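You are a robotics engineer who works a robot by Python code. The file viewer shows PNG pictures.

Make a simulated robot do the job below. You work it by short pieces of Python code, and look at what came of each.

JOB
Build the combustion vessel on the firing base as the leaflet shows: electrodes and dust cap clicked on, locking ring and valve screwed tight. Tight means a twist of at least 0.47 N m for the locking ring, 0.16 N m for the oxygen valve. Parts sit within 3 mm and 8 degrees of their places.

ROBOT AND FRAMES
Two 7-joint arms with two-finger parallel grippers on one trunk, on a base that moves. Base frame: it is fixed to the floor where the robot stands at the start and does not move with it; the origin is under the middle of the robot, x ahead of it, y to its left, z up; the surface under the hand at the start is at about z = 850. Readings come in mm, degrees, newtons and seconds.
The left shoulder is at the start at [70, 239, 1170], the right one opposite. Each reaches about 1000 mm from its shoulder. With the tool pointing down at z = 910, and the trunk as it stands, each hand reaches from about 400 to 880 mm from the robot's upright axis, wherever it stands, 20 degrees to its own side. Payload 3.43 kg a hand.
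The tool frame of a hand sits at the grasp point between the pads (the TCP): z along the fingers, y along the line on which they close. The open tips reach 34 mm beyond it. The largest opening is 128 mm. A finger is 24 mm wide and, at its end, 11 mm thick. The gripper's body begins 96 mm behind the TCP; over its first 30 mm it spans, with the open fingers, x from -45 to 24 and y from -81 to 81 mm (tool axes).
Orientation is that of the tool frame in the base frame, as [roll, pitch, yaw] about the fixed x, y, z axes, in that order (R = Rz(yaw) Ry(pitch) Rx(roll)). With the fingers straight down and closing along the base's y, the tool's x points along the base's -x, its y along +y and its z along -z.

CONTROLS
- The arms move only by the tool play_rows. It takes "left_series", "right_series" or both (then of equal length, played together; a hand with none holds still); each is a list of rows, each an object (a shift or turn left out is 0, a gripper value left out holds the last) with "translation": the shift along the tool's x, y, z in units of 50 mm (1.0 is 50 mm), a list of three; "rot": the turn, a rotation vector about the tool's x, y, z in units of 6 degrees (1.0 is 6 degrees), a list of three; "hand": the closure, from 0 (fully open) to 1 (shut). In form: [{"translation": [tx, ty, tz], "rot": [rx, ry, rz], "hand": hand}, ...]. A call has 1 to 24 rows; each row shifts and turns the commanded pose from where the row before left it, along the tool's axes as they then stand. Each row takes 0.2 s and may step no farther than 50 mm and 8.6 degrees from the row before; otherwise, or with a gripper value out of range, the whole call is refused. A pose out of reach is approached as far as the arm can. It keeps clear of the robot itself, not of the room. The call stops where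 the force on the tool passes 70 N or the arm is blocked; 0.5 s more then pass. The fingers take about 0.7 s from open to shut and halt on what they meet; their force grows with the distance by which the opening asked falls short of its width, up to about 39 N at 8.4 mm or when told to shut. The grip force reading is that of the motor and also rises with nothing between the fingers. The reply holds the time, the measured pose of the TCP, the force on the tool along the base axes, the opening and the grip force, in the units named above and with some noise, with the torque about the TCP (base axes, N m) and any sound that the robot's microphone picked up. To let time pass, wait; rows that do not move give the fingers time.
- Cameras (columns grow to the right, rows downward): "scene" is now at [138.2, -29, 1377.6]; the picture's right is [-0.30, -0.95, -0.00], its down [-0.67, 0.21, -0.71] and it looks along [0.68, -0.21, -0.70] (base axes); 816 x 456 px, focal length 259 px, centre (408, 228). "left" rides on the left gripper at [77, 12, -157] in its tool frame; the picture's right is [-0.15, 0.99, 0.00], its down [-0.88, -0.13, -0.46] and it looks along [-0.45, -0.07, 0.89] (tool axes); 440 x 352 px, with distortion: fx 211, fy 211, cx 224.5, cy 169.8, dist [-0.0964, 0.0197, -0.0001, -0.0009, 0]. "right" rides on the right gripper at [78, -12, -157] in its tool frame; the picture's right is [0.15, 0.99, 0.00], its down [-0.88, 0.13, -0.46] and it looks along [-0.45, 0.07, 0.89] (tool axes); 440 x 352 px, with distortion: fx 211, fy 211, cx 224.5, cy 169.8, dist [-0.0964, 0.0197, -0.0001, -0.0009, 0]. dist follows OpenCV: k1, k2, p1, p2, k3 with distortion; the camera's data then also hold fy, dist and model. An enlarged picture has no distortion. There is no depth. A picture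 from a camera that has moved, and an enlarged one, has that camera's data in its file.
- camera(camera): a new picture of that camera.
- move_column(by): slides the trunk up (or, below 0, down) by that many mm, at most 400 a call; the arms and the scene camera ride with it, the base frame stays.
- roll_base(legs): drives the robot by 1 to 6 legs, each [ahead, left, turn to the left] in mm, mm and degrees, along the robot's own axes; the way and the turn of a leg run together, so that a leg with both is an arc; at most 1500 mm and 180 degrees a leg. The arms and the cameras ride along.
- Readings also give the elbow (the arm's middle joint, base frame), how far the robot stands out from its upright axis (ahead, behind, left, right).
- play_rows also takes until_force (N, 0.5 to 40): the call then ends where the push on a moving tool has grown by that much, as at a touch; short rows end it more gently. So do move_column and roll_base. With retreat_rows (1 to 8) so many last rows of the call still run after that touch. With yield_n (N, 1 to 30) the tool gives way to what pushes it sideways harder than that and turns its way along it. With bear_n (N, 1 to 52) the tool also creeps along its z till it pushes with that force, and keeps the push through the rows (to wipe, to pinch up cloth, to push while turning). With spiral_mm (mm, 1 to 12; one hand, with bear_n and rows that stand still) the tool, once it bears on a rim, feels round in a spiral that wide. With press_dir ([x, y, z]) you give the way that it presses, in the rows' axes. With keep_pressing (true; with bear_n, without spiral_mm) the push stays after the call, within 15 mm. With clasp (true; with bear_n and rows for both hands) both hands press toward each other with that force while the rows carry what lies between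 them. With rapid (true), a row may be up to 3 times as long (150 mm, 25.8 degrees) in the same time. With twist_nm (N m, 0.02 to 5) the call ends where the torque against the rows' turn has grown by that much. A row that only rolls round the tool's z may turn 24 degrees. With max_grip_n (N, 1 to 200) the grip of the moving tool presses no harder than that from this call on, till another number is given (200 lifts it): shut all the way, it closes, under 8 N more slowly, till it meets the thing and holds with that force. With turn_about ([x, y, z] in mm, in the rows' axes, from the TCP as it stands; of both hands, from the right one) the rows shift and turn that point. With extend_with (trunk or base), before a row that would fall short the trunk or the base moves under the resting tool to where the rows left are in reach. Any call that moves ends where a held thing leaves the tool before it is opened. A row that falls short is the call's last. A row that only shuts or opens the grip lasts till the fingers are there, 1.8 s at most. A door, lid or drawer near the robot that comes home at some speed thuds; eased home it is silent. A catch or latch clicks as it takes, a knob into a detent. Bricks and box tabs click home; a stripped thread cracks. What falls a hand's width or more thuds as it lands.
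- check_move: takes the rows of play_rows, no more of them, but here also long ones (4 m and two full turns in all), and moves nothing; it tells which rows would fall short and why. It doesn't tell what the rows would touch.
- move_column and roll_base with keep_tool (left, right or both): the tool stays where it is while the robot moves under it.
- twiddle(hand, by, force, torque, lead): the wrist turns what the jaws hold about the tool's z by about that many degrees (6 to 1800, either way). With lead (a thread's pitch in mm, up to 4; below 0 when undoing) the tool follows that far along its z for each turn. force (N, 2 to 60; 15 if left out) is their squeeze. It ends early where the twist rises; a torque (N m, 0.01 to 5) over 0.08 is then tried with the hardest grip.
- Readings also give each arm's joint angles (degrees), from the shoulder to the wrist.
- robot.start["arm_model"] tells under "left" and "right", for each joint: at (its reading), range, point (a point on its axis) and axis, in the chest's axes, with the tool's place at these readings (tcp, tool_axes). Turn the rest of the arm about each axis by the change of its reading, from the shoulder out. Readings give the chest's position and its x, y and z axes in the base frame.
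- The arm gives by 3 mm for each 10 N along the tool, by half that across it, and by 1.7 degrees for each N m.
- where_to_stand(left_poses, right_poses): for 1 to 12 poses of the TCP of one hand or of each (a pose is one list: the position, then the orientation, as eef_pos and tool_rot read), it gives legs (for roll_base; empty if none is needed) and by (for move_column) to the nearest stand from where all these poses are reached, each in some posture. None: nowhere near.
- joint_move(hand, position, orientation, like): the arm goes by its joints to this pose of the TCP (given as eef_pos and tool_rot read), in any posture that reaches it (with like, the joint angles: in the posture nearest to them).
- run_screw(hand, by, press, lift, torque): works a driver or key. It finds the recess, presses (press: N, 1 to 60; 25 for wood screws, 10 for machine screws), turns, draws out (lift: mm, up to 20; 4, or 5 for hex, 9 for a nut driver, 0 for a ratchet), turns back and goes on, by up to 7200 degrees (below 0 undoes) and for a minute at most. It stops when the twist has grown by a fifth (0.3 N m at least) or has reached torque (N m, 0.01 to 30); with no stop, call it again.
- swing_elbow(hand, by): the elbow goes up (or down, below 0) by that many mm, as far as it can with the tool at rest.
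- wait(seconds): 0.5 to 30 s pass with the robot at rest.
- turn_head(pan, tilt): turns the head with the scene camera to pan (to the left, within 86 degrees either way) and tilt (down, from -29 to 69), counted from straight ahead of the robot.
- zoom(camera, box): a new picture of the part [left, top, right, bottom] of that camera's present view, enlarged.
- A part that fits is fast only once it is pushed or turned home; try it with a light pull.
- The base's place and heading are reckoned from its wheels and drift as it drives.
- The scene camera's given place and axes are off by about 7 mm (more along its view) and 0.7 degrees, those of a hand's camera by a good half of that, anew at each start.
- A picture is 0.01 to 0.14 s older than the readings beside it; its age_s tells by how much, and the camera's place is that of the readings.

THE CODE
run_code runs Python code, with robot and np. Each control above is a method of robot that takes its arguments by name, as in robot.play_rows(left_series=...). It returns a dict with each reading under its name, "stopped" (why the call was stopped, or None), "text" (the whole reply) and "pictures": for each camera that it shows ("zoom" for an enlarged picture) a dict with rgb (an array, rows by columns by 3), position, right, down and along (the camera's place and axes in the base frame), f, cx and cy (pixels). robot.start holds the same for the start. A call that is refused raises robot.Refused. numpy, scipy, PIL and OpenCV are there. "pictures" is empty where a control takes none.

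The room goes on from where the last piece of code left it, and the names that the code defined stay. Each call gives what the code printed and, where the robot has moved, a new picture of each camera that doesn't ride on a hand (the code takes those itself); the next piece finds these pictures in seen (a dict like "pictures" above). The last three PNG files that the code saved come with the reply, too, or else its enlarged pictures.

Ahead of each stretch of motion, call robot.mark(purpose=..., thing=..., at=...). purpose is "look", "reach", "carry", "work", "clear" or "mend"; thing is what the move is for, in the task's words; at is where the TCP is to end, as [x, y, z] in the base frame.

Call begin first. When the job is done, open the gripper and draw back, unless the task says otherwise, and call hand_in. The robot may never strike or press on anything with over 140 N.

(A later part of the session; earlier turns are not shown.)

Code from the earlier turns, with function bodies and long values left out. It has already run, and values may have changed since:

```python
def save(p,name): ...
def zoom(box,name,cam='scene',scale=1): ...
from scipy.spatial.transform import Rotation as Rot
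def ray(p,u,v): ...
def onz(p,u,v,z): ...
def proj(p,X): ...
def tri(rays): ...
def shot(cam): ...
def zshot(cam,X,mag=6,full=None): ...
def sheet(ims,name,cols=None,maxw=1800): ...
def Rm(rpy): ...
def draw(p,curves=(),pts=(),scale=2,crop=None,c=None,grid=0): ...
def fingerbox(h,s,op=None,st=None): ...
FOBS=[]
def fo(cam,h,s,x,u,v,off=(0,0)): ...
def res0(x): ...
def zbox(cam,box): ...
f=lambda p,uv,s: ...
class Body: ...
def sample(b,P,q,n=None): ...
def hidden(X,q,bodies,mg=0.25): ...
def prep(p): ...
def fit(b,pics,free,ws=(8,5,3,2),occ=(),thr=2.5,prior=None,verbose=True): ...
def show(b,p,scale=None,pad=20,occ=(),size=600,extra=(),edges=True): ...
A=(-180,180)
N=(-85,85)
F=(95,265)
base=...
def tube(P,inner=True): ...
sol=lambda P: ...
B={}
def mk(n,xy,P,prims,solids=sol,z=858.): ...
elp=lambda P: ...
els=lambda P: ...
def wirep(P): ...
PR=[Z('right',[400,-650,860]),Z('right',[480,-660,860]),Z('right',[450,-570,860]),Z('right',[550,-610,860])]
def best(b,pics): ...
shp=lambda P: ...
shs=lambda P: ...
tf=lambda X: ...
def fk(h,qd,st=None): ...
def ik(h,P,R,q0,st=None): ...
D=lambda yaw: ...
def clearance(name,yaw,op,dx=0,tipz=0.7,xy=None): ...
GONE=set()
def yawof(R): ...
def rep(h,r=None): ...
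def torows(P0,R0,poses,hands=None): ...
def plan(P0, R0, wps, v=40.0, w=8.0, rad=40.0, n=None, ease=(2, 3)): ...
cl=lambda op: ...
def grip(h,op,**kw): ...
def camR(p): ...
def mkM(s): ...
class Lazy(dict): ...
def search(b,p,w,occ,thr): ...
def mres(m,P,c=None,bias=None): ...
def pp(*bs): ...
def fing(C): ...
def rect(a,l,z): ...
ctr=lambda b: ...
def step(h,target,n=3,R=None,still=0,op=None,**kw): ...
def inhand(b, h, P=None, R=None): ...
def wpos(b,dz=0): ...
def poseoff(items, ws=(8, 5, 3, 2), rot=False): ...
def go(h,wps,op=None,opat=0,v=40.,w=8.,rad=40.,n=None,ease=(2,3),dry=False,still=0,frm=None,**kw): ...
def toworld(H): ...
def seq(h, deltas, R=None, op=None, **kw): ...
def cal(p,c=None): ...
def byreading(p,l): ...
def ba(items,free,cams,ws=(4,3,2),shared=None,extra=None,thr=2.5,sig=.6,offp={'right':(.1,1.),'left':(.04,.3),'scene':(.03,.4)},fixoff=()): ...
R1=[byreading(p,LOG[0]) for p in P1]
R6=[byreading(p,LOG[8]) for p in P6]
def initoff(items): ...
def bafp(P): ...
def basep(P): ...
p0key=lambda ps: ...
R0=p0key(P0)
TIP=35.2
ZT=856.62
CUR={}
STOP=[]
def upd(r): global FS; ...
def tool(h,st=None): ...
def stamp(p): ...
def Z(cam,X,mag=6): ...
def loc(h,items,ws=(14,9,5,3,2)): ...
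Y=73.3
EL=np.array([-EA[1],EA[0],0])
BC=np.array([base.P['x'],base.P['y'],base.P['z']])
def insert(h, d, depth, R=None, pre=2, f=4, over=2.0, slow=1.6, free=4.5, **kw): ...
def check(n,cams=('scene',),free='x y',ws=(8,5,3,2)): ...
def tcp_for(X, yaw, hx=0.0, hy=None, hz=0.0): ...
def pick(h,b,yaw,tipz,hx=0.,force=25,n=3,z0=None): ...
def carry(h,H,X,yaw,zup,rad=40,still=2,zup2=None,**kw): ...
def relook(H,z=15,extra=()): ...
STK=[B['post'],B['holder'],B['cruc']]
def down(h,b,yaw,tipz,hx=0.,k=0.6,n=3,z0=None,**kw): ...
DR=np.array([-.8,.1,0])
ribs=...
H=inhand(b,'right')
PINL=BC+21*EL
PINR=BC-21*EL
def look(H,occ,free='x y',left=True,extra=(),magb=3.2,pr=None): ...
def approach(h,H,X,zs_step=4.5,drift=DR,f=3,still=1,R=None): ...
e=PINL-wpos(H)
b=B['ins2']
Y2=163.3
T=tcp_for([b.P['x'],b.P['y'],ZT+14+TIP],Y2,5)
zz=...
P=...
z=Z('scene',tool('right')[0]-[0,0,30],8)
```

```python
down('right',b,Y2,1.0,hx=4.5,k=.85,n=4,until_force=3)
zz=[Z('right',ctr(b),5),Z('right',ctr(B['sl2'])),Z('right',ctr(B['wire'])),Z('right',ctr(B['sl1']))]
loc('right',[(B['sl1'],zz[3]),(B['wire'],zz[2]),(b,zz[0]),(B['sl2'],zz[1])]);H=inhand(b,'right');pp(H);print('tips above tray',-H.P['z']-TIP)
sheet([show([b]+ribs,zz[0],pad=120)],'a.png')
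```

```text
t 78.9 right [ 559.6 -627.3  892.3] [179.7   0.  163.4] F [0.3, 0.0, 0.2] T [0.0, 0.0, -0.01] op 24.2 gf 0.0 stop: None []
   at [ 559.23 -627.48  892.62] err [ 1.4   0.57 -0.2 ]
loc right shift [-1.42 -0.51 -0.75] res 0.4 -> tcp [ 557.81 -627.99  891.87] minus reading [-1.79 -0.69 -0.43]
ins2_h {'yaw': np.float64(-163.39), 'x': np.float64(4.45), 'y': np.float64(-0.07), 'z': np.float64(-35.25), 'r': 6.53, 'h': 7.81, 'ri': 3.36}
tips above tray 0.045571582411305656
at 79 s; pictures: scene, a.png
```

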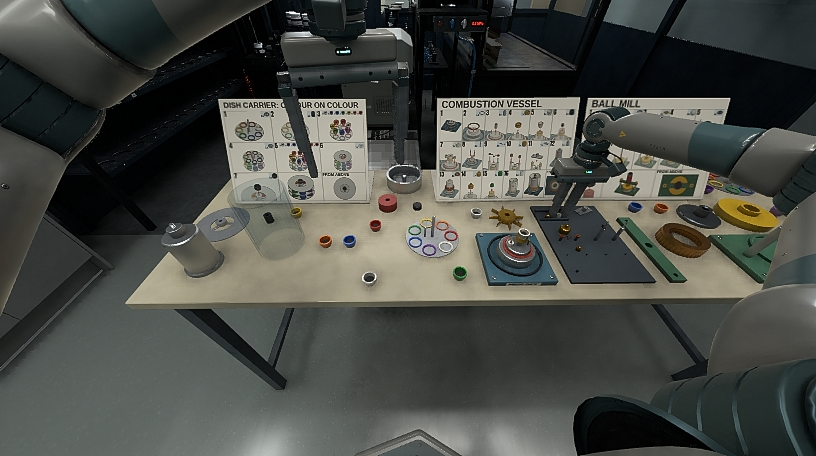

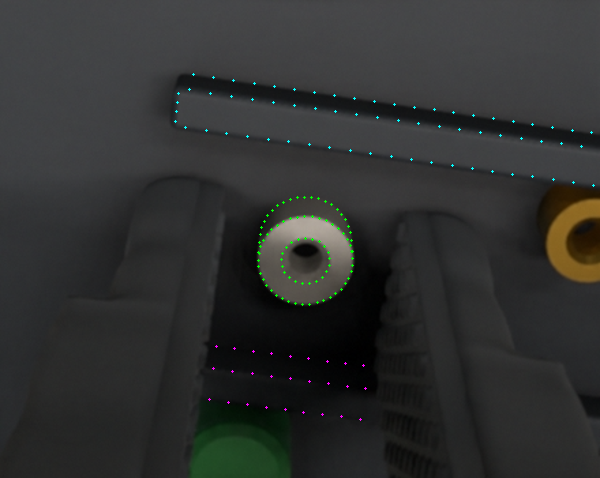

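```python
grip('right',0,max_grip_n=15);GONE.add('ins2')
robot.mark(purpose='carry',thing='insulator',at=list(tcp_for(PINR,Y,H.P['x'],None,H.P['z'])))
r=carry('right',H,PINR-EL*1+[0,0,47],Y,1012,rad=[45,14],still=2)
STK=[B['post'],B['holder'],B['cruc'],B['ins1']]
zz=look(H,STK,extra=[B['ins1']]);print(tf(wpos(H)),wpos(H)-PINR)
sheet([show([H,base,B['cruc']],p,size=600,pad=40,occ=STK) for p in zz[1:]],'a.png',3)
```

```text
t 80.1 right [ 559.5 -627.4  892.1] [179.7   0.3 163.2] F [1.7, -1.0, 2.0] T [-0.09, -0.07, 0.0] op 11.6 gf 16.8 stop: None []
t 84.0 right [ 448.7 -430.6  988.2] [-179.7    0.    73.5] F [0.9, 0.3, 0.4] T [-0.01, -0.01, -0.03] op 11.6 gf 16.6 stop: None []
   at [ 449.34 -430.71  988.46] err [0.12 1.7  0.17] rot [0.14 0.26 0.14] rows 19
loc right shift [0.28 0.43 0.39] res 0.33 -> tcp [ 449.63 -430.29  988.86] minus reading [0.93 0.31 0.66]
loc left shift [ 0.04 -0.32  0.24] res 0.27 -> tcp [ 518.94  -61.41 1177.52] minus reading [-0.06  0.09  0.02]
ins2_h {'x': 3.93, 'y': -0.45} n [71, 16] med [0.25, 0.35]
[ -0.03 -20.33] [ 0.16  0.65 47.57]
at 84 s; pictures: scene, a.png
```

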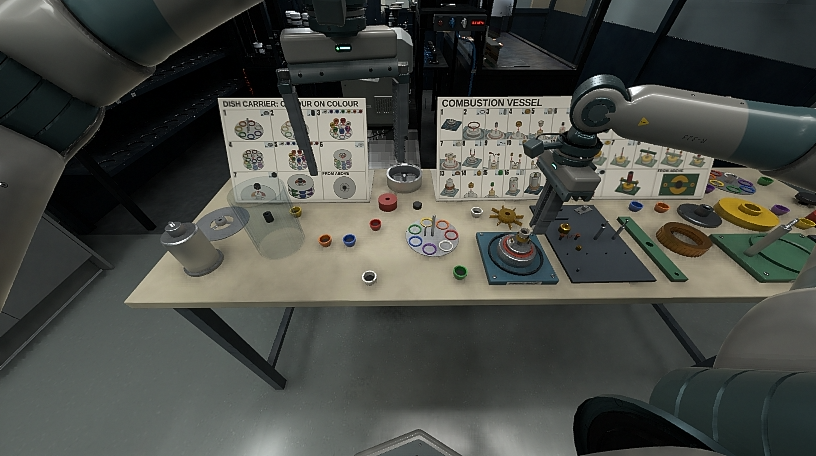

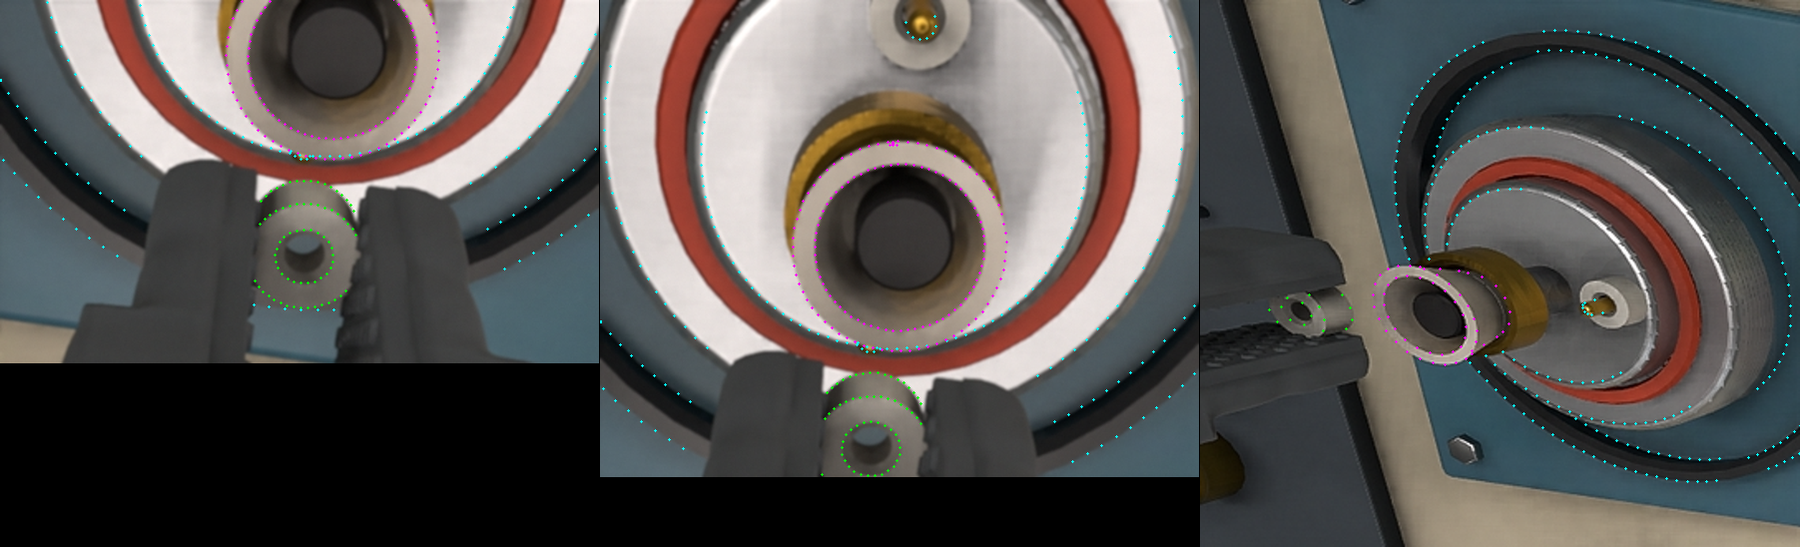

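```python
r=approach('right',H,PINR-.6*EL+[0,0,17.8],drift=DR*.5)
def look2(H,occ,extra=()):
    zz=[Z('right',BC+[0,0,5],3.2),Z('right',wpos(H,H.P['h']/2),6),Z('right',wpos(B['cruc'],5)+8*EL,6)]
    loc('right',[(base,zz[0],[H]+occ),(base,zz[2],[H]+occ),(B['cruc'],zz[2],[H]+occ),(B['holder'],zz[2],[H]+occ)]+[(b_,zz[2],[H]+occ) for b_ in extra]);return zz
zz=look2(H,STK,[B['ins1']]);print(tf(wpos(H)),wpos(H)-PINR)
sheet([show([H,base,B['cruc']],p,size=600,pad=40,occ=STK) for p in zz],'a.png',3)
```

```text
t 86.3 right [ 447.  -432.8  958.2] [-179.8    0.    73.5] F [-0.3, -0.6, 0.3] T [-0.03, 0.04, 0.01] op 11.6 gf 16.7 stop: None []
   at [ 448.01 -432.18  958.32] moved [ -1.61  -1.89 -30.54] rot [-0.02 -0.03  0.06]
loc right shift [-0.01  0.83  0.52] res 0.4 -> tcp [ 448.   -431.35  958.84] minus reading [1.   1.45 0.64]
[ -1.26 -21.82] [-1.45 -0.42 17.56]
at 86 s; pictures: scene, a.png
```

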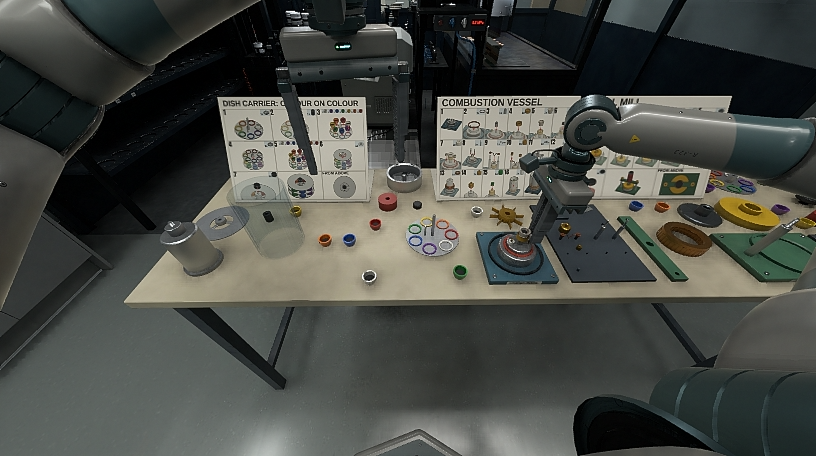

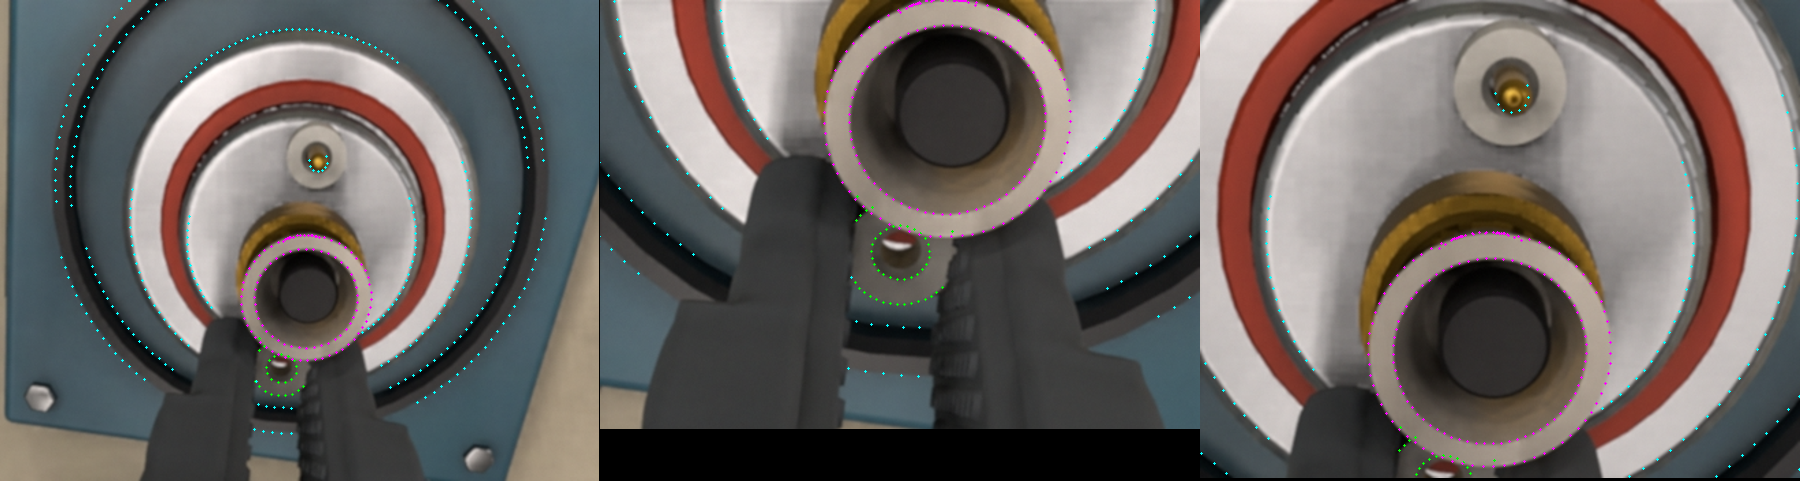

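```python
e=PINR-wpos(H)
r=insert('right',[e[0]*.8,e[1]*.7],-e[2],free=2.0,slow=1.6,f=4,over=1.2)
zz=look2(H,STK,[B['ins1']]);print(tf(wpos(H)),wpos(H)-PINR)
sheet([show([H,base,B['cruc']],p,size=600,pad=40,occ=STK) for p in zz],'a.png',3)
```

```text
t 89.3 right [ 449.3 -431.7  941.5] [-179.8   -0.1   73.5] F [1.5, 1.3, 1.1] T [0.0, -0.06, 0.0] op 11.6 gf 16.6 stop: None []
   at [ 449.3  -431.88  941.48] moved [  1.3   -0.53 -17.37] rot [ 0.07 -0.09  0.02]
loc right shift [0.01 0.51 0.03] res 0.44 -> tcp [ 449.31 -431.37  941.51] minus reading [0.01 0.33 0.01]
[  0.03 -21.41] [-0.09 -0.4   0.23]
at 89 s; pictures: scene, a.png
```

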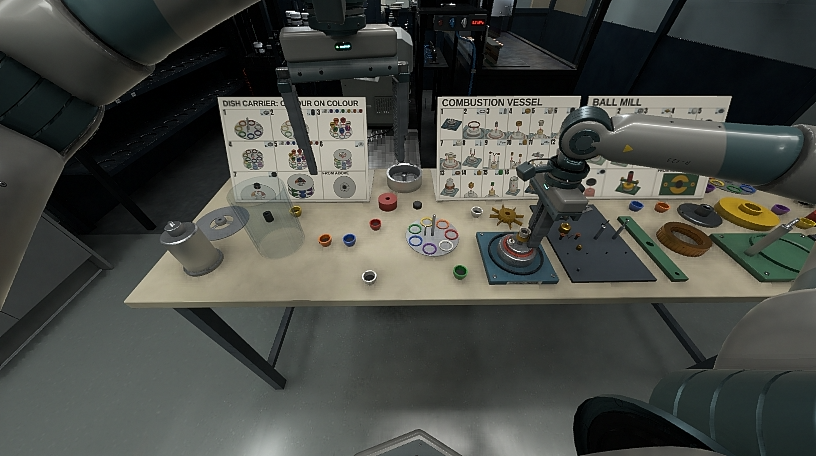

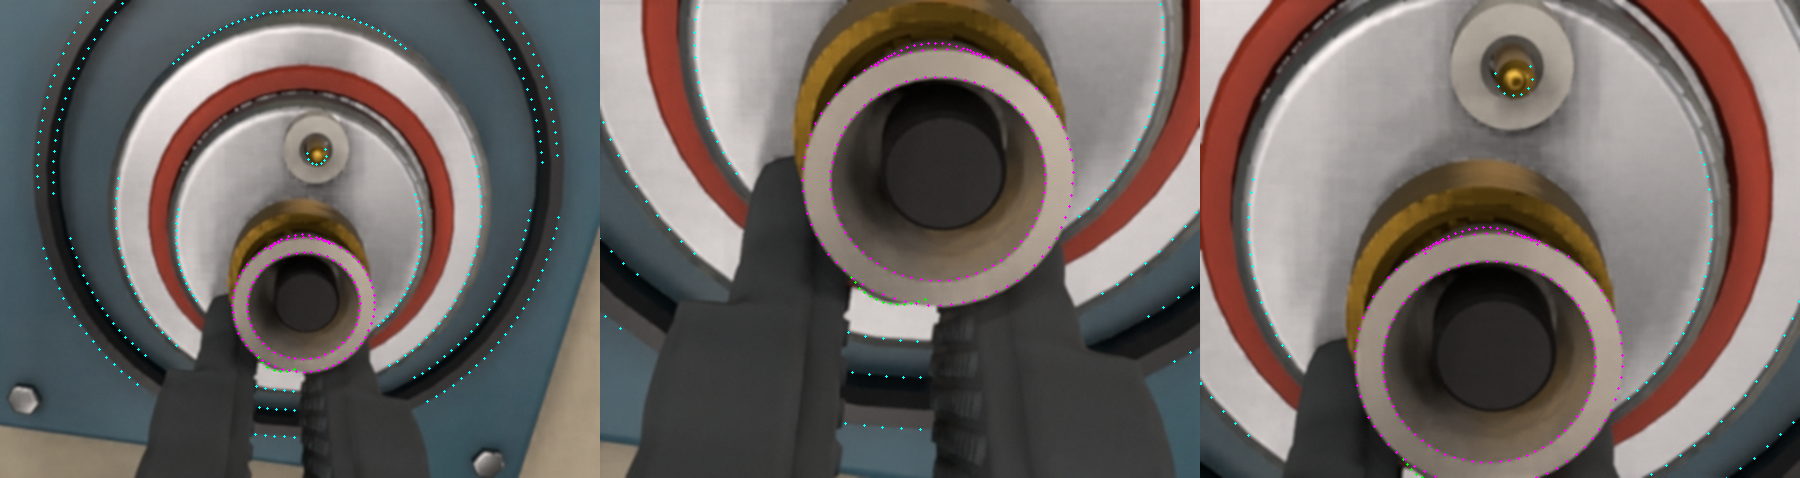

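```python
robot.mark(purpose='clear',thing='insulator',at=list(tool('right')[0]*[1,1,0]+[0,0,1000]))
grip('right',24,max_grip_n=200)
B['ins2'].P.update(x=PINR[0],y=PINR[1],z=BC[2])
b=B['el1'];b.P.update(tx=0,ty=0);T=tcp_for([b.P['x'],b.P['y'],ZT+56+TIP],Y,-5.5)
robot.mark(purpose='reach',thing='electrode',at=[T[0],T[1],ZT+28+TIP])
P,R=tool('right')
r=go('right',[([P[0]-.3,P[1]-1,1010],Y),([T[0],T[1],1005],Y),(T,Y)],rad=[25,28],still=2)
zz=[Z('right',ctr(b),5),Z('right',ctr(B['wire'])),Z('right',ctr(B['sl1'])),Z('scene',BC+[0,0,20]),Z('left',BC+[0,0,20],5),Z('right',ctr(B['el2']),5)]
loc('right',[(B['sl1'],zz[2]),(B['wire'],zz[1])]);loc('left',[(base,zz[4],STK)])
fit(b,[zz[0],R6[4],R1[5],R0[0]],'x y tx ty r h r2 h2',ws=(4,3,2));pp(inhand(b,'right'))
for n in('cruc','ins2'):fit(B[n],zz[3:5],'x y z',ws=(3,2),occ=STK);print(wpos(B[n])-BC,tf(wpos(B[n])))
sheet([show([b],zz[0],pad=60),show([B['cruc'],B['ins2'],B['ins1']],zz[3]),show([B['cruc'],B['ins1']],zz[4])],'a.png',3)
```

```text
t 89.9 right [ 449.  -432.   941.5] [-179.8   -0.2   73.6] F [-1.8, 1.0, 3.8] T [0.01, -0.04, -0.01] op 24.3 gf 0.1 stop: None []
t 92.6 right [ 442.6 -650.7  948.1] [179.9   0.3  73. ] F [0.0, -0.2, 0.1] T [-0.03, -0.01, -0.01] op 24.5 gf 0.0 stop: None []
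   at [ 443.27 -650.16  947.68] err [-1.06 -0.97 -0.14] rot [-0.32 -0.08 -0.26] rows 13
loc right shift [-0.21 -1.3  -1.55] res 0.37 -> tcp [ 443.06 -651.46  946.14] minus reading [ 0.46 -0.76 -1.96]
loc left shift [-0.15 -0.31  0.41] res 0.28 -> tcp [ 518.86  -61.2  1177.69] minus reading [-0.24  0.1   0.19]
el1 {'x': 442.99, 'y': -654.57, 'tx': 0.38, 'ty': 0.41, 'r': 4.29, 'h': 46.42, 'r2': 1.88, 'h2': 64.82} n [26, 54, 47, 48] med [0.82, 0.26, 0.25, 0.43]
el1_h {'yaw': np.float64(-73.04), 'x': np.float64(-2.55), 'y': np.float64(-0.57), 'z': np.float64(-89.53), 'r': 4.29, 'h': 46.42, 'r2': 1.88, 'h2': 64.82}
cruc {'x': 457.02, 'y': -407.13, 'z': 931.26} n [87, 59] med [0.09, 0.11]
[ 0.14 -0.03 25.21] [0.14 0.01]
ins2 {'x': 451.51, 'y': -428.32, 'z': 904.81} n [30, 2] med [0.14, 0.35]
[ -5.38 -21.22  -1.24] [  0.95 -21.87]
at 93 s; pictures: scene, a.png
```

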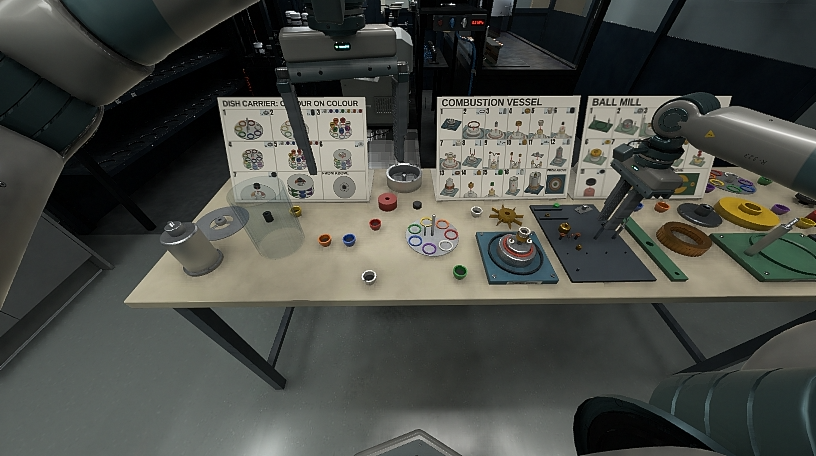

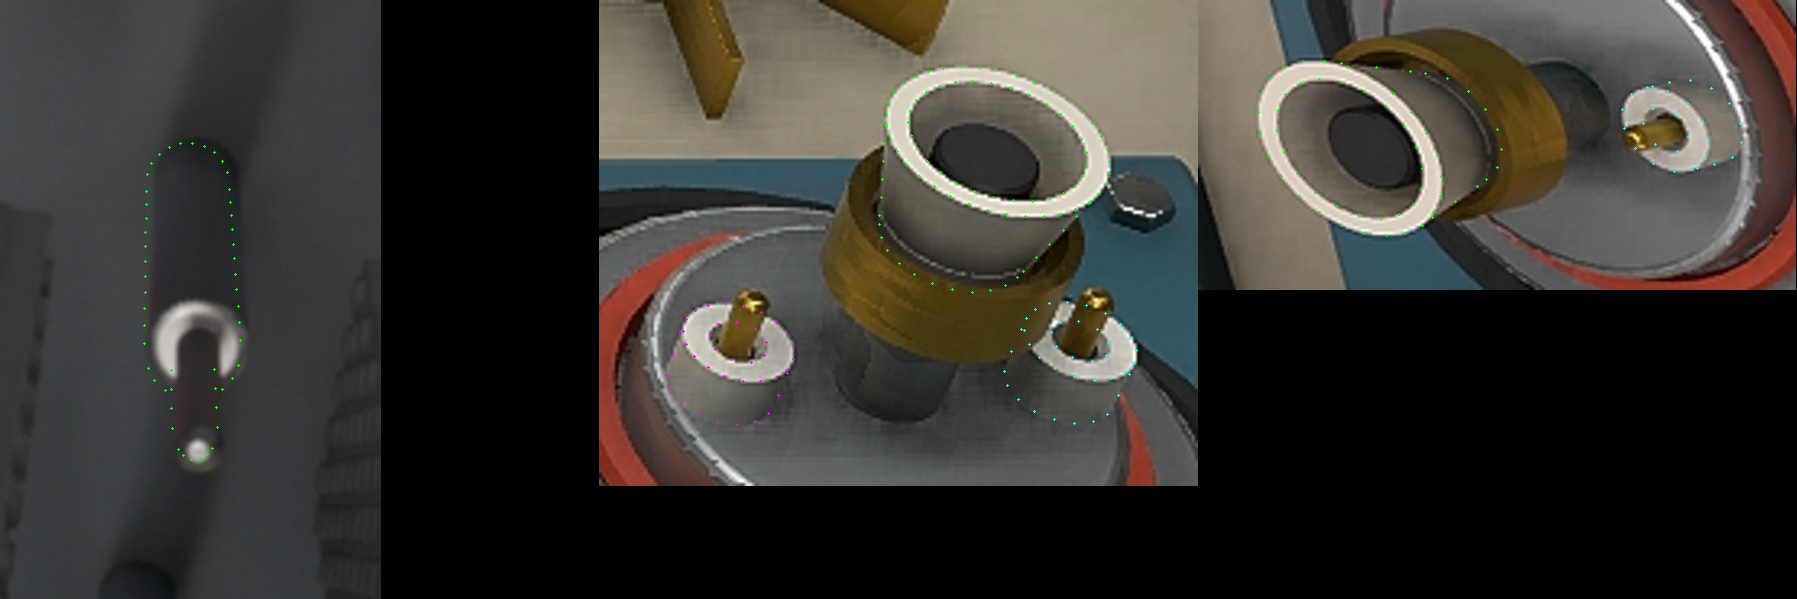

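```python
B['ins2'].P.update(x=PINR[0],y=PINR[1],z=BC[2])
elp=lambda P:[('s',P['r'],1,P['r'],P['h']-1),('c',P['rs'],P['h'],*A),('c',P['r2'],P['h'],*N),('s',P['r2'],P['h']+1,P['r2'],P['h2']-1.5),('c',P['r2'],P['h2']-1.2,*F),('c',P['r'],0,*N)]
for n in('el1','el2'):B[n].prims=elp;B[n].P.update(r=4.45,rs=4.15,h=46,r2=1.95,h2=68,tx=0,ty=0)
fit(B['el2'],[R6[12],R1[5],R0[0]],'x y r rs h r2 h2 tx ty',ws=(4,3,2),thr=1.5)
fit(B['el1'],[R6[4],R1[5],R0[0],R0[1]],'x y r rs h r2 h2 tx ty',ws=(4,3,2),thr=1.5)
loc('right',[(B['sl1'],zz[2]),(B['wire'],zz[1]),(b,zz[0]),(b,zz[0])],ws=(6,4,3,2));pp(inhand(b,'right'))
gam=lambda im:im.point(lambda v:int(255*(v/255)**0.6))
sheet([gam(show(b_,p)) for b_,p in[(b,zz[0]),(b,R6[4]),(b,R1[5]),(B['el2'],R6[12]),(B['el2'],R1[5]),(B['el2'],R0[0])]],'a.png',3)
```

```text
el2 {'x': 428.74, 'y': -702.16, 'r': 4.4, 'rs': 4.42, 'h': 45.43, 'r2': 1.94, 'h2': 67.53, 'tx': 0.52, 'ty': 0.21} n [82, 87, 59] med [0.25, 0.22, 0.26]
el1 {'x': 443.03, 'y': -654.57, 'r': 4.32, 'rs': 4.37, 'h': 45.39, 'r2': 1.93, 'h2': 67.48, 'tx': 0.34, 'ty': 0.4} n [76, 71, 58, 59] med [0.31, 0.34, 0.37, 0.39]
loc right shift [-0.03  0.01  0.46] res 0.7 -> tcp [ 443.04 -651.45  946.59] minus reading [ 0.44 -0.75 -1.51]
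el1_h {'yaw': np.float64(-73.04), 'x': np.float64(-2.54), 'y': np.float64(-0.63), 'z': np.float64(-89.99), 'r': 4.32, 'h': 45.39, 'r2': 1.93, 'h2': 67.48, 'rs': 4.37}
at 93 s; pictures: a.png
```

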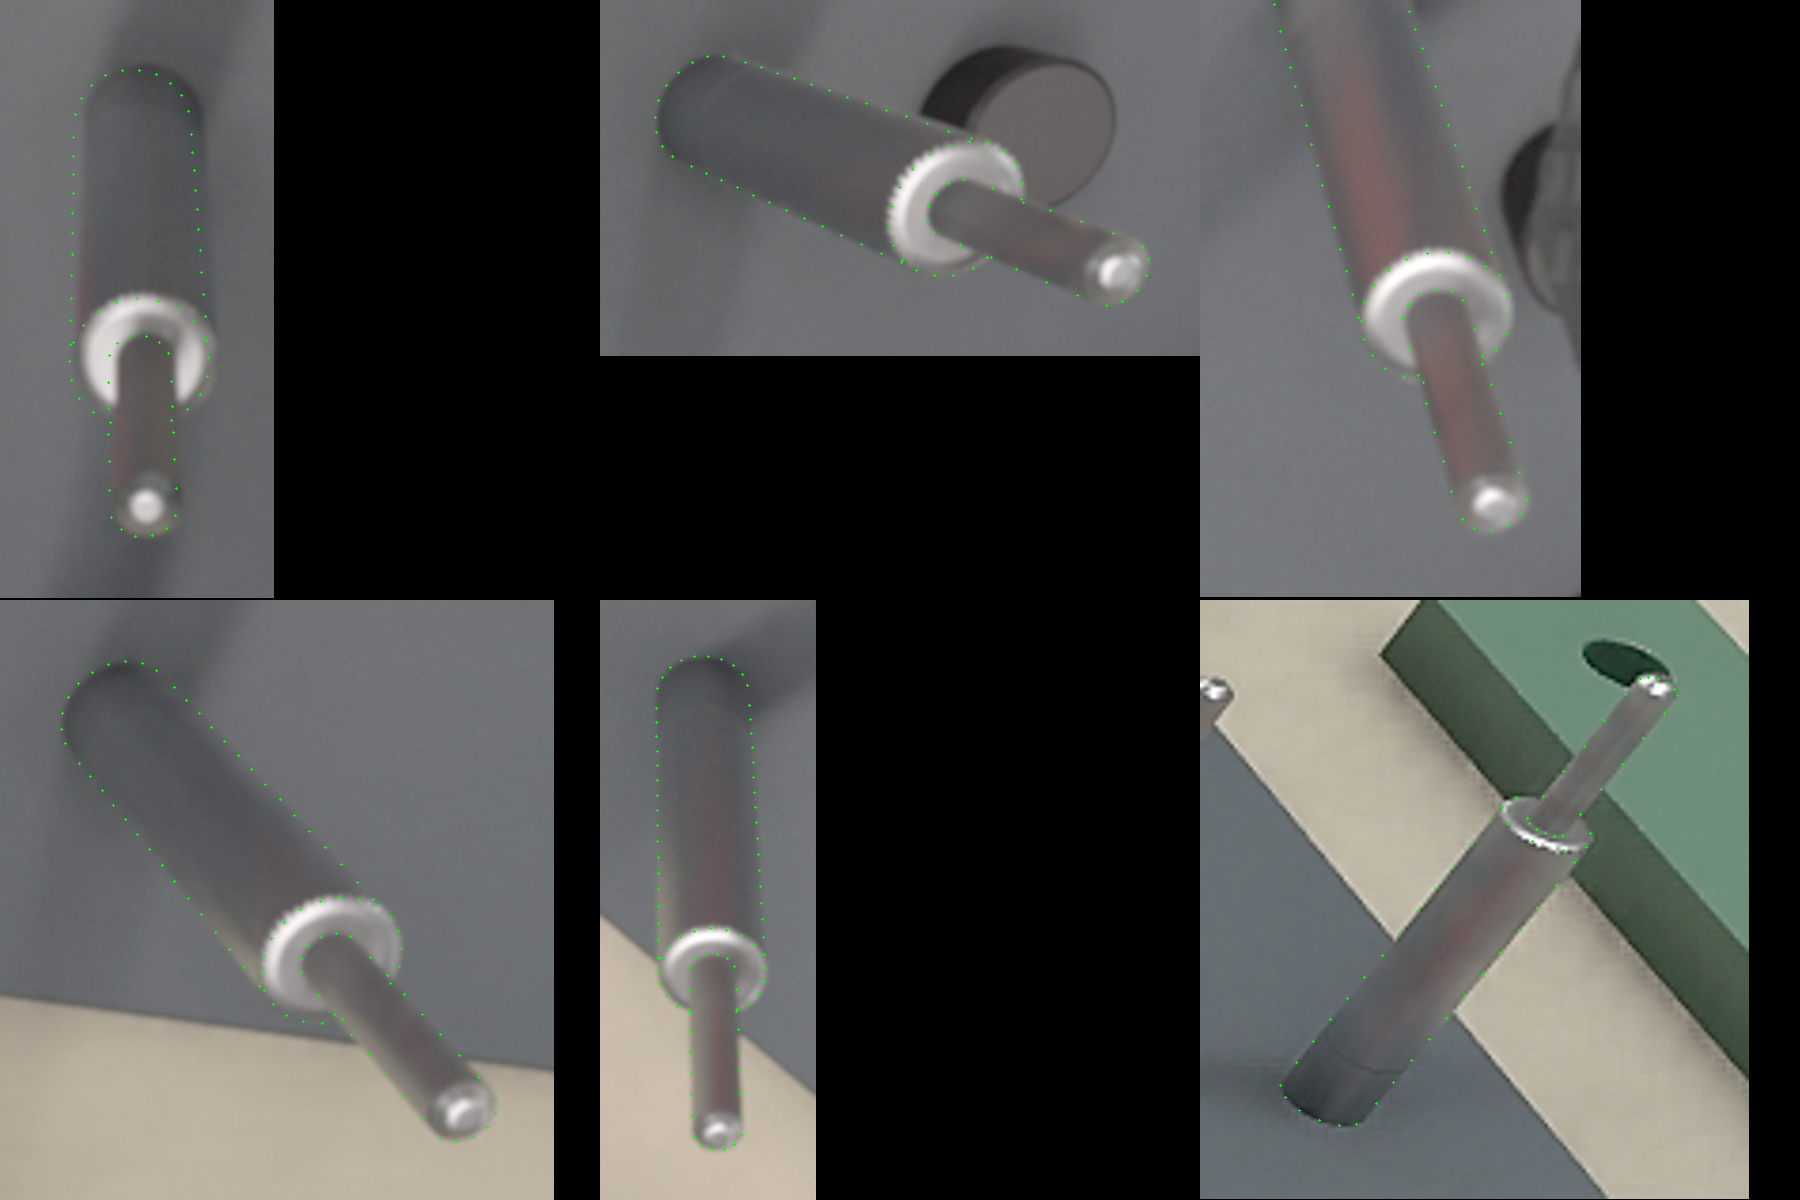

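```python
def loc(h,items,ws=(14,9,5,3,2),sr=(.08,.08,.2),thr=2.5):
    P,R=tool(h);d=np.zeros(6)
    def sh(p,d):
        q=dict(p);q.pop('R',None);Rr=Rot.from_rotvec(np.radians(d[3:])).as_matrix();q['position']=P+Rr@(p['position']-P)+d[:3]
        for k in('right','down','along'):q[k]=Rr@p[k]
        q['tool']=dict(p['tool']);q['tool'][h]=(P+d[:3],Rr@R);return q
    for it in items:prep(it[1])
    for w in ws:
        M=[(search(it[0],sh(it[1],d),w,[it[0]]+[o for o in(it[2] if len(it)>2 else []) if o is not it[0]],thr),it[1]) for it in items]
        f=lambda x:np.concatenate([mres(dict(m,p=sh(p,x)),m['b'].P) for m,p in M])
        r=f(d);J=np.stack([(f(d+1e-3*e)-r)/1e-3 for e in np.eye(6)],1);dx=np.zeros(6);Pr=np.diag((1.5/np.r_[2,2,2,sr])**2)
        for _ in range(10):
            W=1/(1+((r+J@dx)/max(w/4,.6))**2);dx=-np.linalg.solve(J.T@(J*W[:,None])+Pr,J.T@(W*r)+Pr@d)
        d=d+dx
    e=np.median(np.abs(f(d))) if len(r) else np.nan
    CUR[h]=(P+d[:3],Rot.from_rotvec(np.radians(d[3:])).as_matrix()@R)
    for p in STOP:stamp(p)
    print('loc',h,'shift',d,'n',len(r),'res',round(e,2),'-> tcp',CUR[h][0])
loc('right',[(B['sl1'],zz[2]),(B['wire'],zz[1]),(b,zz[0])],ws=(6,4,3,2));pp(inhand(b,'right'))
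down('right',b,Y,28,hx=-5.5,k=.85,n=5)
zz=[Z('right',wpos(b,30),5),Z('right',ctr(B['wire'])),Z('right',ctr(B['sl1']))]
loc('right',[(B['sl1'],zz[2]),(B['wire'],zz[1]),(b,zz[0])]);H=inhand(b,'right');pp(H)
sheet([gam(show(b,zz[0],pad=60))],'a.png')
```

```text
loc right shift [-0.41 -0.09 -0.08 -0.    0.02 -0.43] n 207 res 0.3 -> tcp [ 442.62 -651.54  946.52]
el1_h {'yaw': np.float64(-72.6), 'x': np.float64(-2.3), 'y': np.float64(-1.05), 'z': np.float64(-89.91), 'r': 4.32, 'h': 45.39, 'r2': 1.93, 'h2': 67.48, 'rs': 4.37}
t 94.3 right [ 443.7 -646.5  919.1] [-179.9   -0.1   73.9] F [-0.7, 0.4, -0.3] T [-0.02, -0.03, -0.01] op 24.5 gf 0.0 stop: None []
   at [ 443.94 -646.58  918.98] err [-0.38  2.63 -0.84]
loc right shift [ 0.26 -2.12  0.12 -0.    0.01 -0.37] n 220 res 0.25 -> tcp [ 444.2 -648.7  919.1]
el1_h {'yaw': np.float64(-73.46), 'x': np.float64(-6.12), 'y': np.float64(-0.64), 'z': np.float64(-62.46), 'r': 4.32, 'h': 45.39, 'r2': 1.93, 'h2': 67.48, 'rs': 4.37}
at 94 s; pictures: scene, a.png
```

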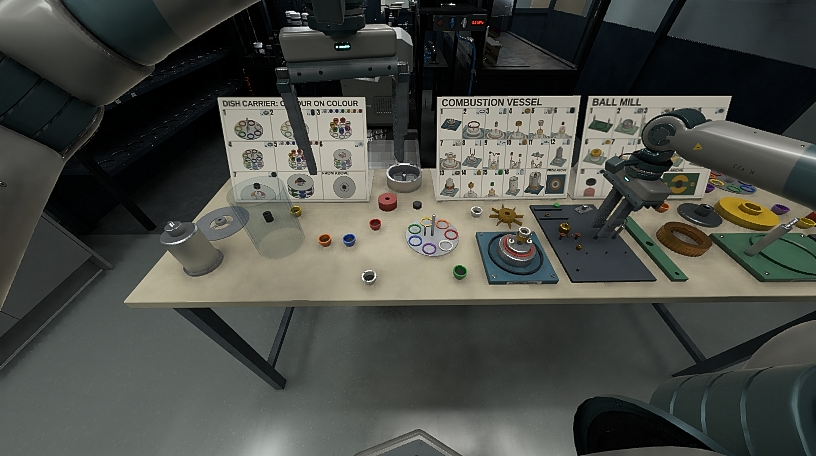

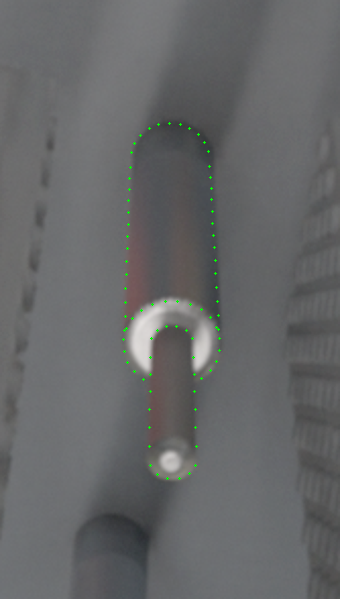

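```python
grip('right',0,max_grip_n=32);GONE.add('el1')
robot.mark(purpose='carry',thing='electrode',at=list(tcp_for(PINL+[0,0,8],Y,H.P['x'],None,H.P['z'])))
H.P.update(y=-.3)
r=carry('right',H,PINL+EL*.5+[0,0,47],Y,1040,rad=[50,14],still=2,ease=(4,3))
STK=[B['post'],B['holder'],B['cruc'],B['ins1'],B['ins2']]
def lookE(H,occ,free='x y tx ty',pr=None,extra=()):
    zz=[Z('right',BC+[0,0,5],3.2),Z('right',wpos(H,35),6),Z('right',wpos(B['cruc'],15),6)]
    loc('right',[(base,zz[0],[H]+occ),(base,zz[1],[H]+occ),(B['cruc'],zz[2],[H]+occ),(B['holder'],zz[2],[H]+occ)]+[(b_,zz[1],[H]+occ) for b_ in extra])
    zl=Z('left',(BC+wpos(H,60))/2,5);loc('left',[(base,zl,[H]+occ),(B['cruc'],zl,[H]+occ)],sr=(.02,.02,.02));zs=Z('scene',wpos(H,10));zz+=[zl,zs]
    fit(H,[zz[1],zl,zs],free,ws=(6,4,3,2),occ=occ,prior=pr,thr=2);return zz
zz=lookE(H,STK,extra=[B['ins1']]);print(tf(wpos(H)),wpos(H)-PINL,wpos(H,46)-PINL)
sheet([show([H,base,B['cruc']],p,size=600,pad=40,occ=STK) for p in[zz[1]]]+[show([H],p,size=600,pad=30,occ=STK) for p in zz[3:]],'a.png',3)
```

```text
t 95.4 right [ 444.1 -647.   919. ] [-179.8   -0.3   74. ] F [-0.4, -0.3, 0.0] T [0.02, 0.0, 0.0] op 7.3 gf 31.8 stop: None []
t 98.7 right [ 464.  -380.4 1013.5] [180.    0.4  73.4] F [0.1, 0.0, -0.9] T [-0.04, 0.0, 0.02] op 7.3 gf 31.9 stop: None []
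   at [ 464.26 -380.5  1013.29] err [-0.28  0.05 -2.21] rot [-0.35  0.07  0.04] rows 16
loc right shift [ 0.13  0.6   0.77 -0.01  0.01  0.13] n 418 res 0.26 -> tcp [ 464.38 -379.91 1014.06]
loc left shift [-0.13 -0.53  0.12  0.    0.   -0.  ] n 256 res 0.27 -> tcp [ 518.74  -61.66 1177.51]
el1_h {'x': -5.75, 'y': -0.43, 'tx': -0.08, 'ty': -1.52} n [53, 12, 14] med [0.36, 0.57, 0.68]
[-0.15 22.05] [ 0.16  1.05 45.6 ] [-0.19  0.19 91.59]
at 99 s; pictures: scene, a.png
```

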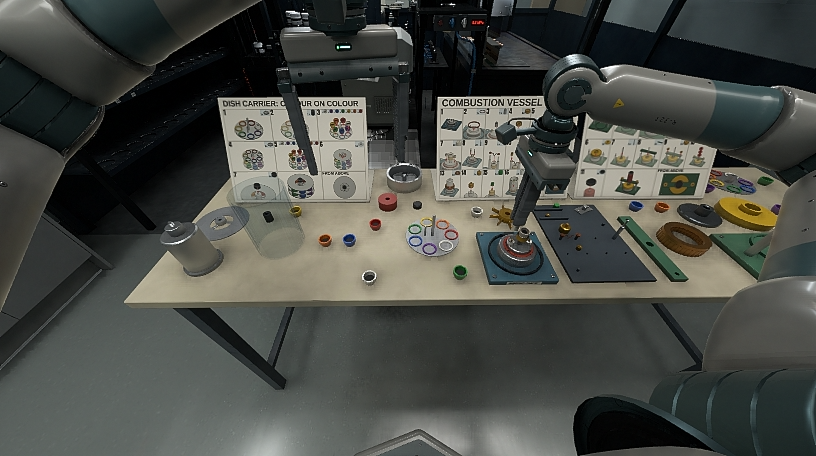

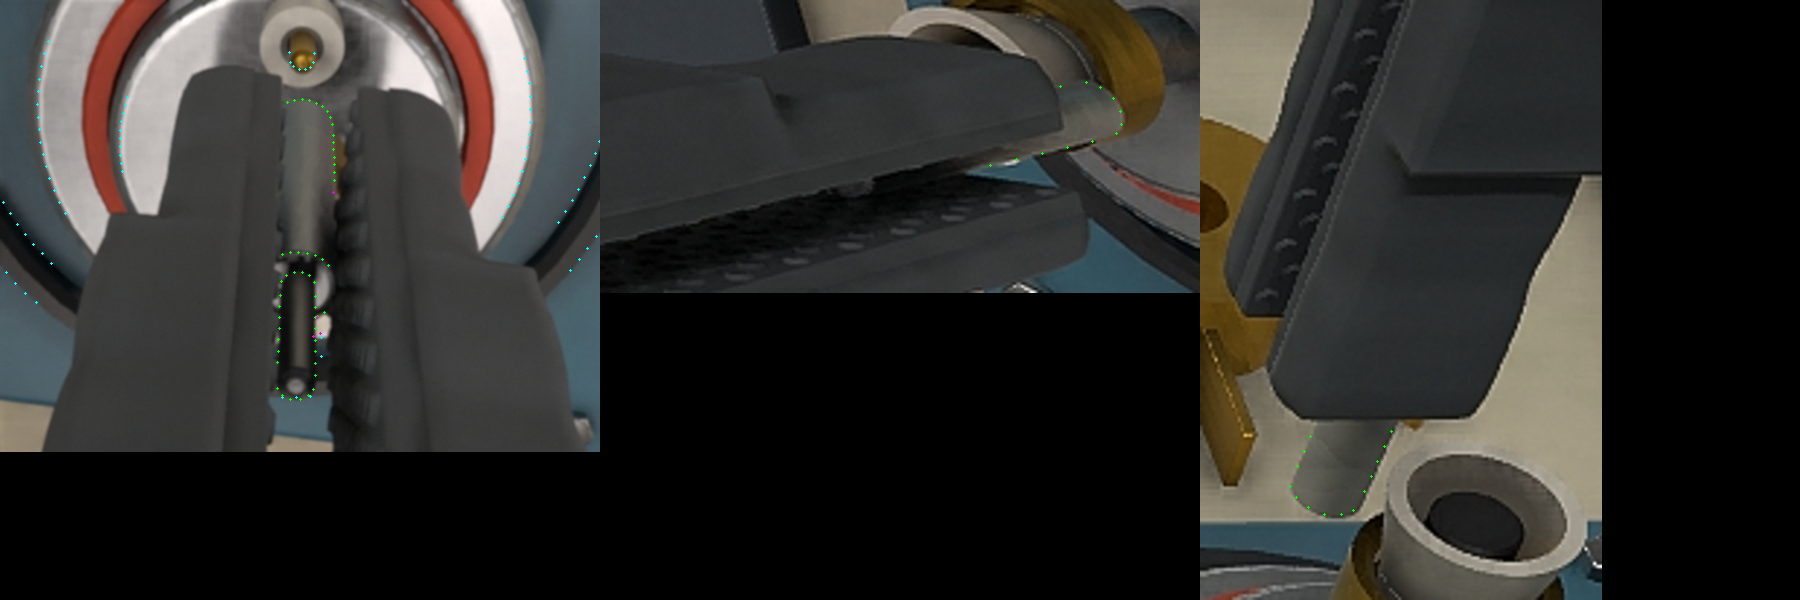

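```python
def poseH(H,X,level=0.,dyaw=0.):
    P,R=tool(H.hand);o,Rb=H.frame(H.P,{'tool':{H.hand:(P,R)}});ax=np.cross(Rb[:,2],[0,0,1.]);Rr=Rot.from_euler('z',dyaw,degrees=True).as_matrix()@Rot.from_rotvec(ax*level).as_matrix()
    return np.array(X,float)+Rr@(P-o),Rr@R
def approach(h,H,X,zs_step=4.5,drift=np.zeros(3),f=3,still=1,level=0.,dyaw=0.):
    T,R=poseH(H,np.array(X)+drift,level,dyaw);d=T-tool(h)[0];D_=-d[2];zs=[min(2,D_/3)]
    while zs[-1]<D_-1e-6:zs.append(min(D_,zs[-1]+min(zs_step,max((D_-zs[-1])*.6,1.5))))
    return seq(h,[[d[0],d[1],-z] for z in zs+[D_]*still],until_force=f,R=R)
r=approach('right',H,PINL+[0,0,17.8],drift=DR*.4,level=.75)
zz=lookE(H,STK,extra=[B['ins1']]);print(tf(wpos(H)),wpos(H)-PINL,wpos(H,46)-PINL)
sheet([show([H,base,B['cruc']],p,size=600,pad=40,occ=STK) for p in[zz[1]]]+[show([H,B['ins1']],p,size=600,pad=30,occ=STK) for p in zz[3:]],'a.png',3)
```

```text
t 100.7 right [ 466.2 -380.8  985. ] [-180.     1.1   73.3] F [0.7, 0.8, -0.2] T [-0.01, 0.03, -0.02] op 7.3 gf 31.3 stop: None []
   at [ 465.8  -380.32  985.94] moved [  1.42  -0.41 -28.12] rot [ 0.14 -0.07 -0.21]
loc right shift [ 0.62  0.82  1.26 -0.01 -0.02  0.03] n 329 res 0.31 -> tcp [ 466.43 -379.5   987.21]
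loc left shift [-0.2  -0.26  0.38  0.    0.   -0.  ] n 235 res 0.27 -> tcp [ 518.81  -61.24 1177.66]
el1_h {'x': -5.77, 'y': -0.28, 'tx': 0.03, 'ty': -1.47} n [47, 11, 13] med [0.33, 0.18, 0.73]
[ 1.48 22.23] [ 1.77  0.76 18.82] [ 1.71  0.44 64.82]
at 101 s; pictures: scene, a.png
```

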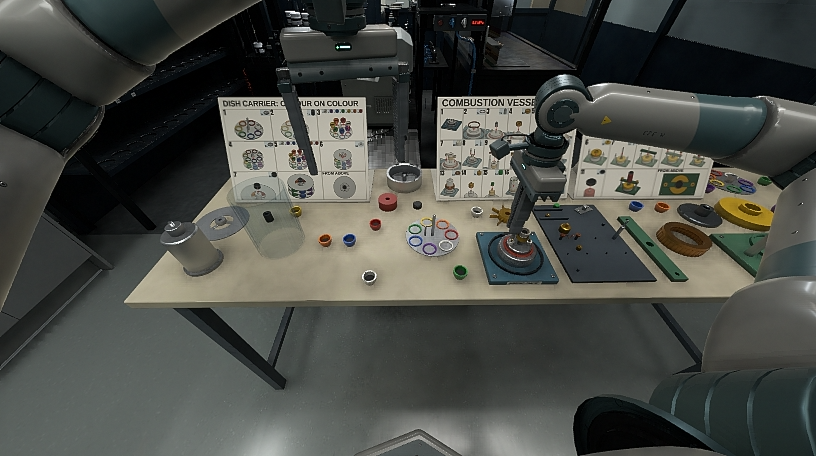

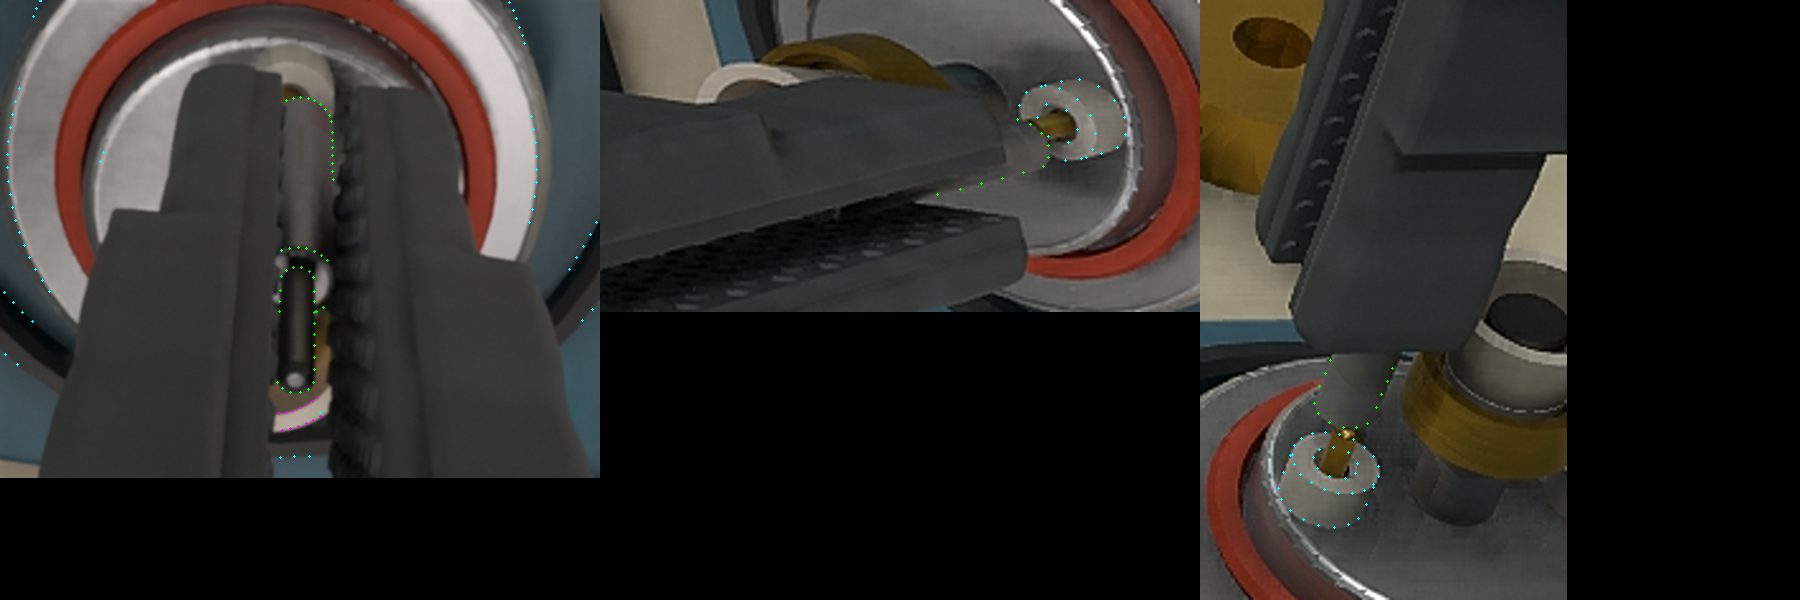

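```python
e=PINL-wpos(H)
r=seq('right',[[e[0]*.85,e[1]*.9,-z] for z in(.8,1.7,2.3,2.3)],until_force=3)
zz=lookE(H,STK,extra=[B['ins1']]);e=PINL-wpos(H);print(-e,wpos(H,46)-PINL)
if np.hypot(e[0],e[1])<1.0:
    r=insert('right',[e[0]*.7,e[1]*.7],-e[2]-8,free=1.0,slow=1.3,f=5,over=1.0);print(r['text'][-600:])
    zz=lookE(H,STK,extra=[B['ins1']]);print(wpos(H)-PINL,wpos(H,46)-PINL)
sheet([show([H,base,B['cruc']],p,size=600,pad=40,occ=STK) for p in[zz[1]]]+[show([H,B['ins1']],p,size=600,pad=30,occ=STK) for p in zz[3:]],'a.png',3)
```

```text
t 101.7 right [ 465.3 -381.   984.1] [-180.     1.1   73.3] F [0.3, -0.8, -0.4] T [-0.02, 0.01, 0.02] op 7.3 gf 32.0 stop: None []
   at [ 465.38 -381.    984.09] moved [-1.05 -1.5  -3.11] rot [-0.   -0.03  0.04]
loc right shift [-0.83  0.72  0.76  0.01  0.02 -0.04] n 330 res 0.32 -> tcp [ 464.55 -380.28  984.85]
loc left shift [-0.2 -0.3  0.4  0.   0.  -0. ] n 230 res 0.26 -> tcp [ 518.85  -61.24 1177.63]
el1_h {'x': -5.77, 'y': -0.32, 'tx': -0.0, 'ty': -1.51} n [46, 12, 12] med [0.33, 0.22, 0.53]
[-0.07 -0.03 16.47] [-0.16 -0.37 62.47]
t 104.2 right [ 464.8 -381.4  976.2] [-179.9    0.8   73.3] F [0.1, 2.8, -2.7] T [0.11, -0.05, 0.01] op 7.3 gf 31.4 stop: stopped in row 9 (right hand): the force on the tool changed by as much as was asked; the commanded pose now lies on the row's line, as far along as the tool got [('heard', 'snap')]
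   at [ 465.01 -380.72  976.61] moved [ 0.45 -0.44 -8.25] rot [ 0.29 -0.01 -0.04]
 angles: [103.6, 70.4, -97.9, 125.4, -83.9, 92.1, -18.5]
right_elbow: [241.8, -631.5, 1204.2]
right joints allow a turn about the tool's z of: [190.0, -150.0]
trunk travel left (down, up): [-647.0, 293.0]
robot x, y, heading: [1.3, 0.6, 0.3]
stands out: [583.0, 299.0, 321.0, 709.0]
chest position: [5.3, -1.3, 1165.3]
chest axes: [[1.0, 0.0, -0.0041], [0.0, 1.0, 0.0017], [0.0041, -0.0017, 1.0]]
head pan, tilt: [-17.4, 44.4]
heard: snap
stopped in row 9 (right hand): the force on the tool changed by as much as was asked; the commanded pose now lies on the row's line, as far along as the tool got
loc right shift [-0.28  0.49  0.11 -0.05  0.01  0.02] n 301 res 0.34 -> tcp [ 464.73 -380.23  976.71]
loc left shift [-0.22 -0.29  0.33  0.    0.   -0.  ] n 238 res 0.28 -> tcp [ 519.01  -61.13 1177.44]
el1_h {'x': -5.71, 'y': -0.33, 'tx': 0.0, 'ty': -1.69} n [44, 12, 10] med [0.25, 0.27, 0.6]
[0.14 0.33 8.3 ] [-0.   -0.34 54.3 ]
at 104 s; pictures: scene, a.png
```

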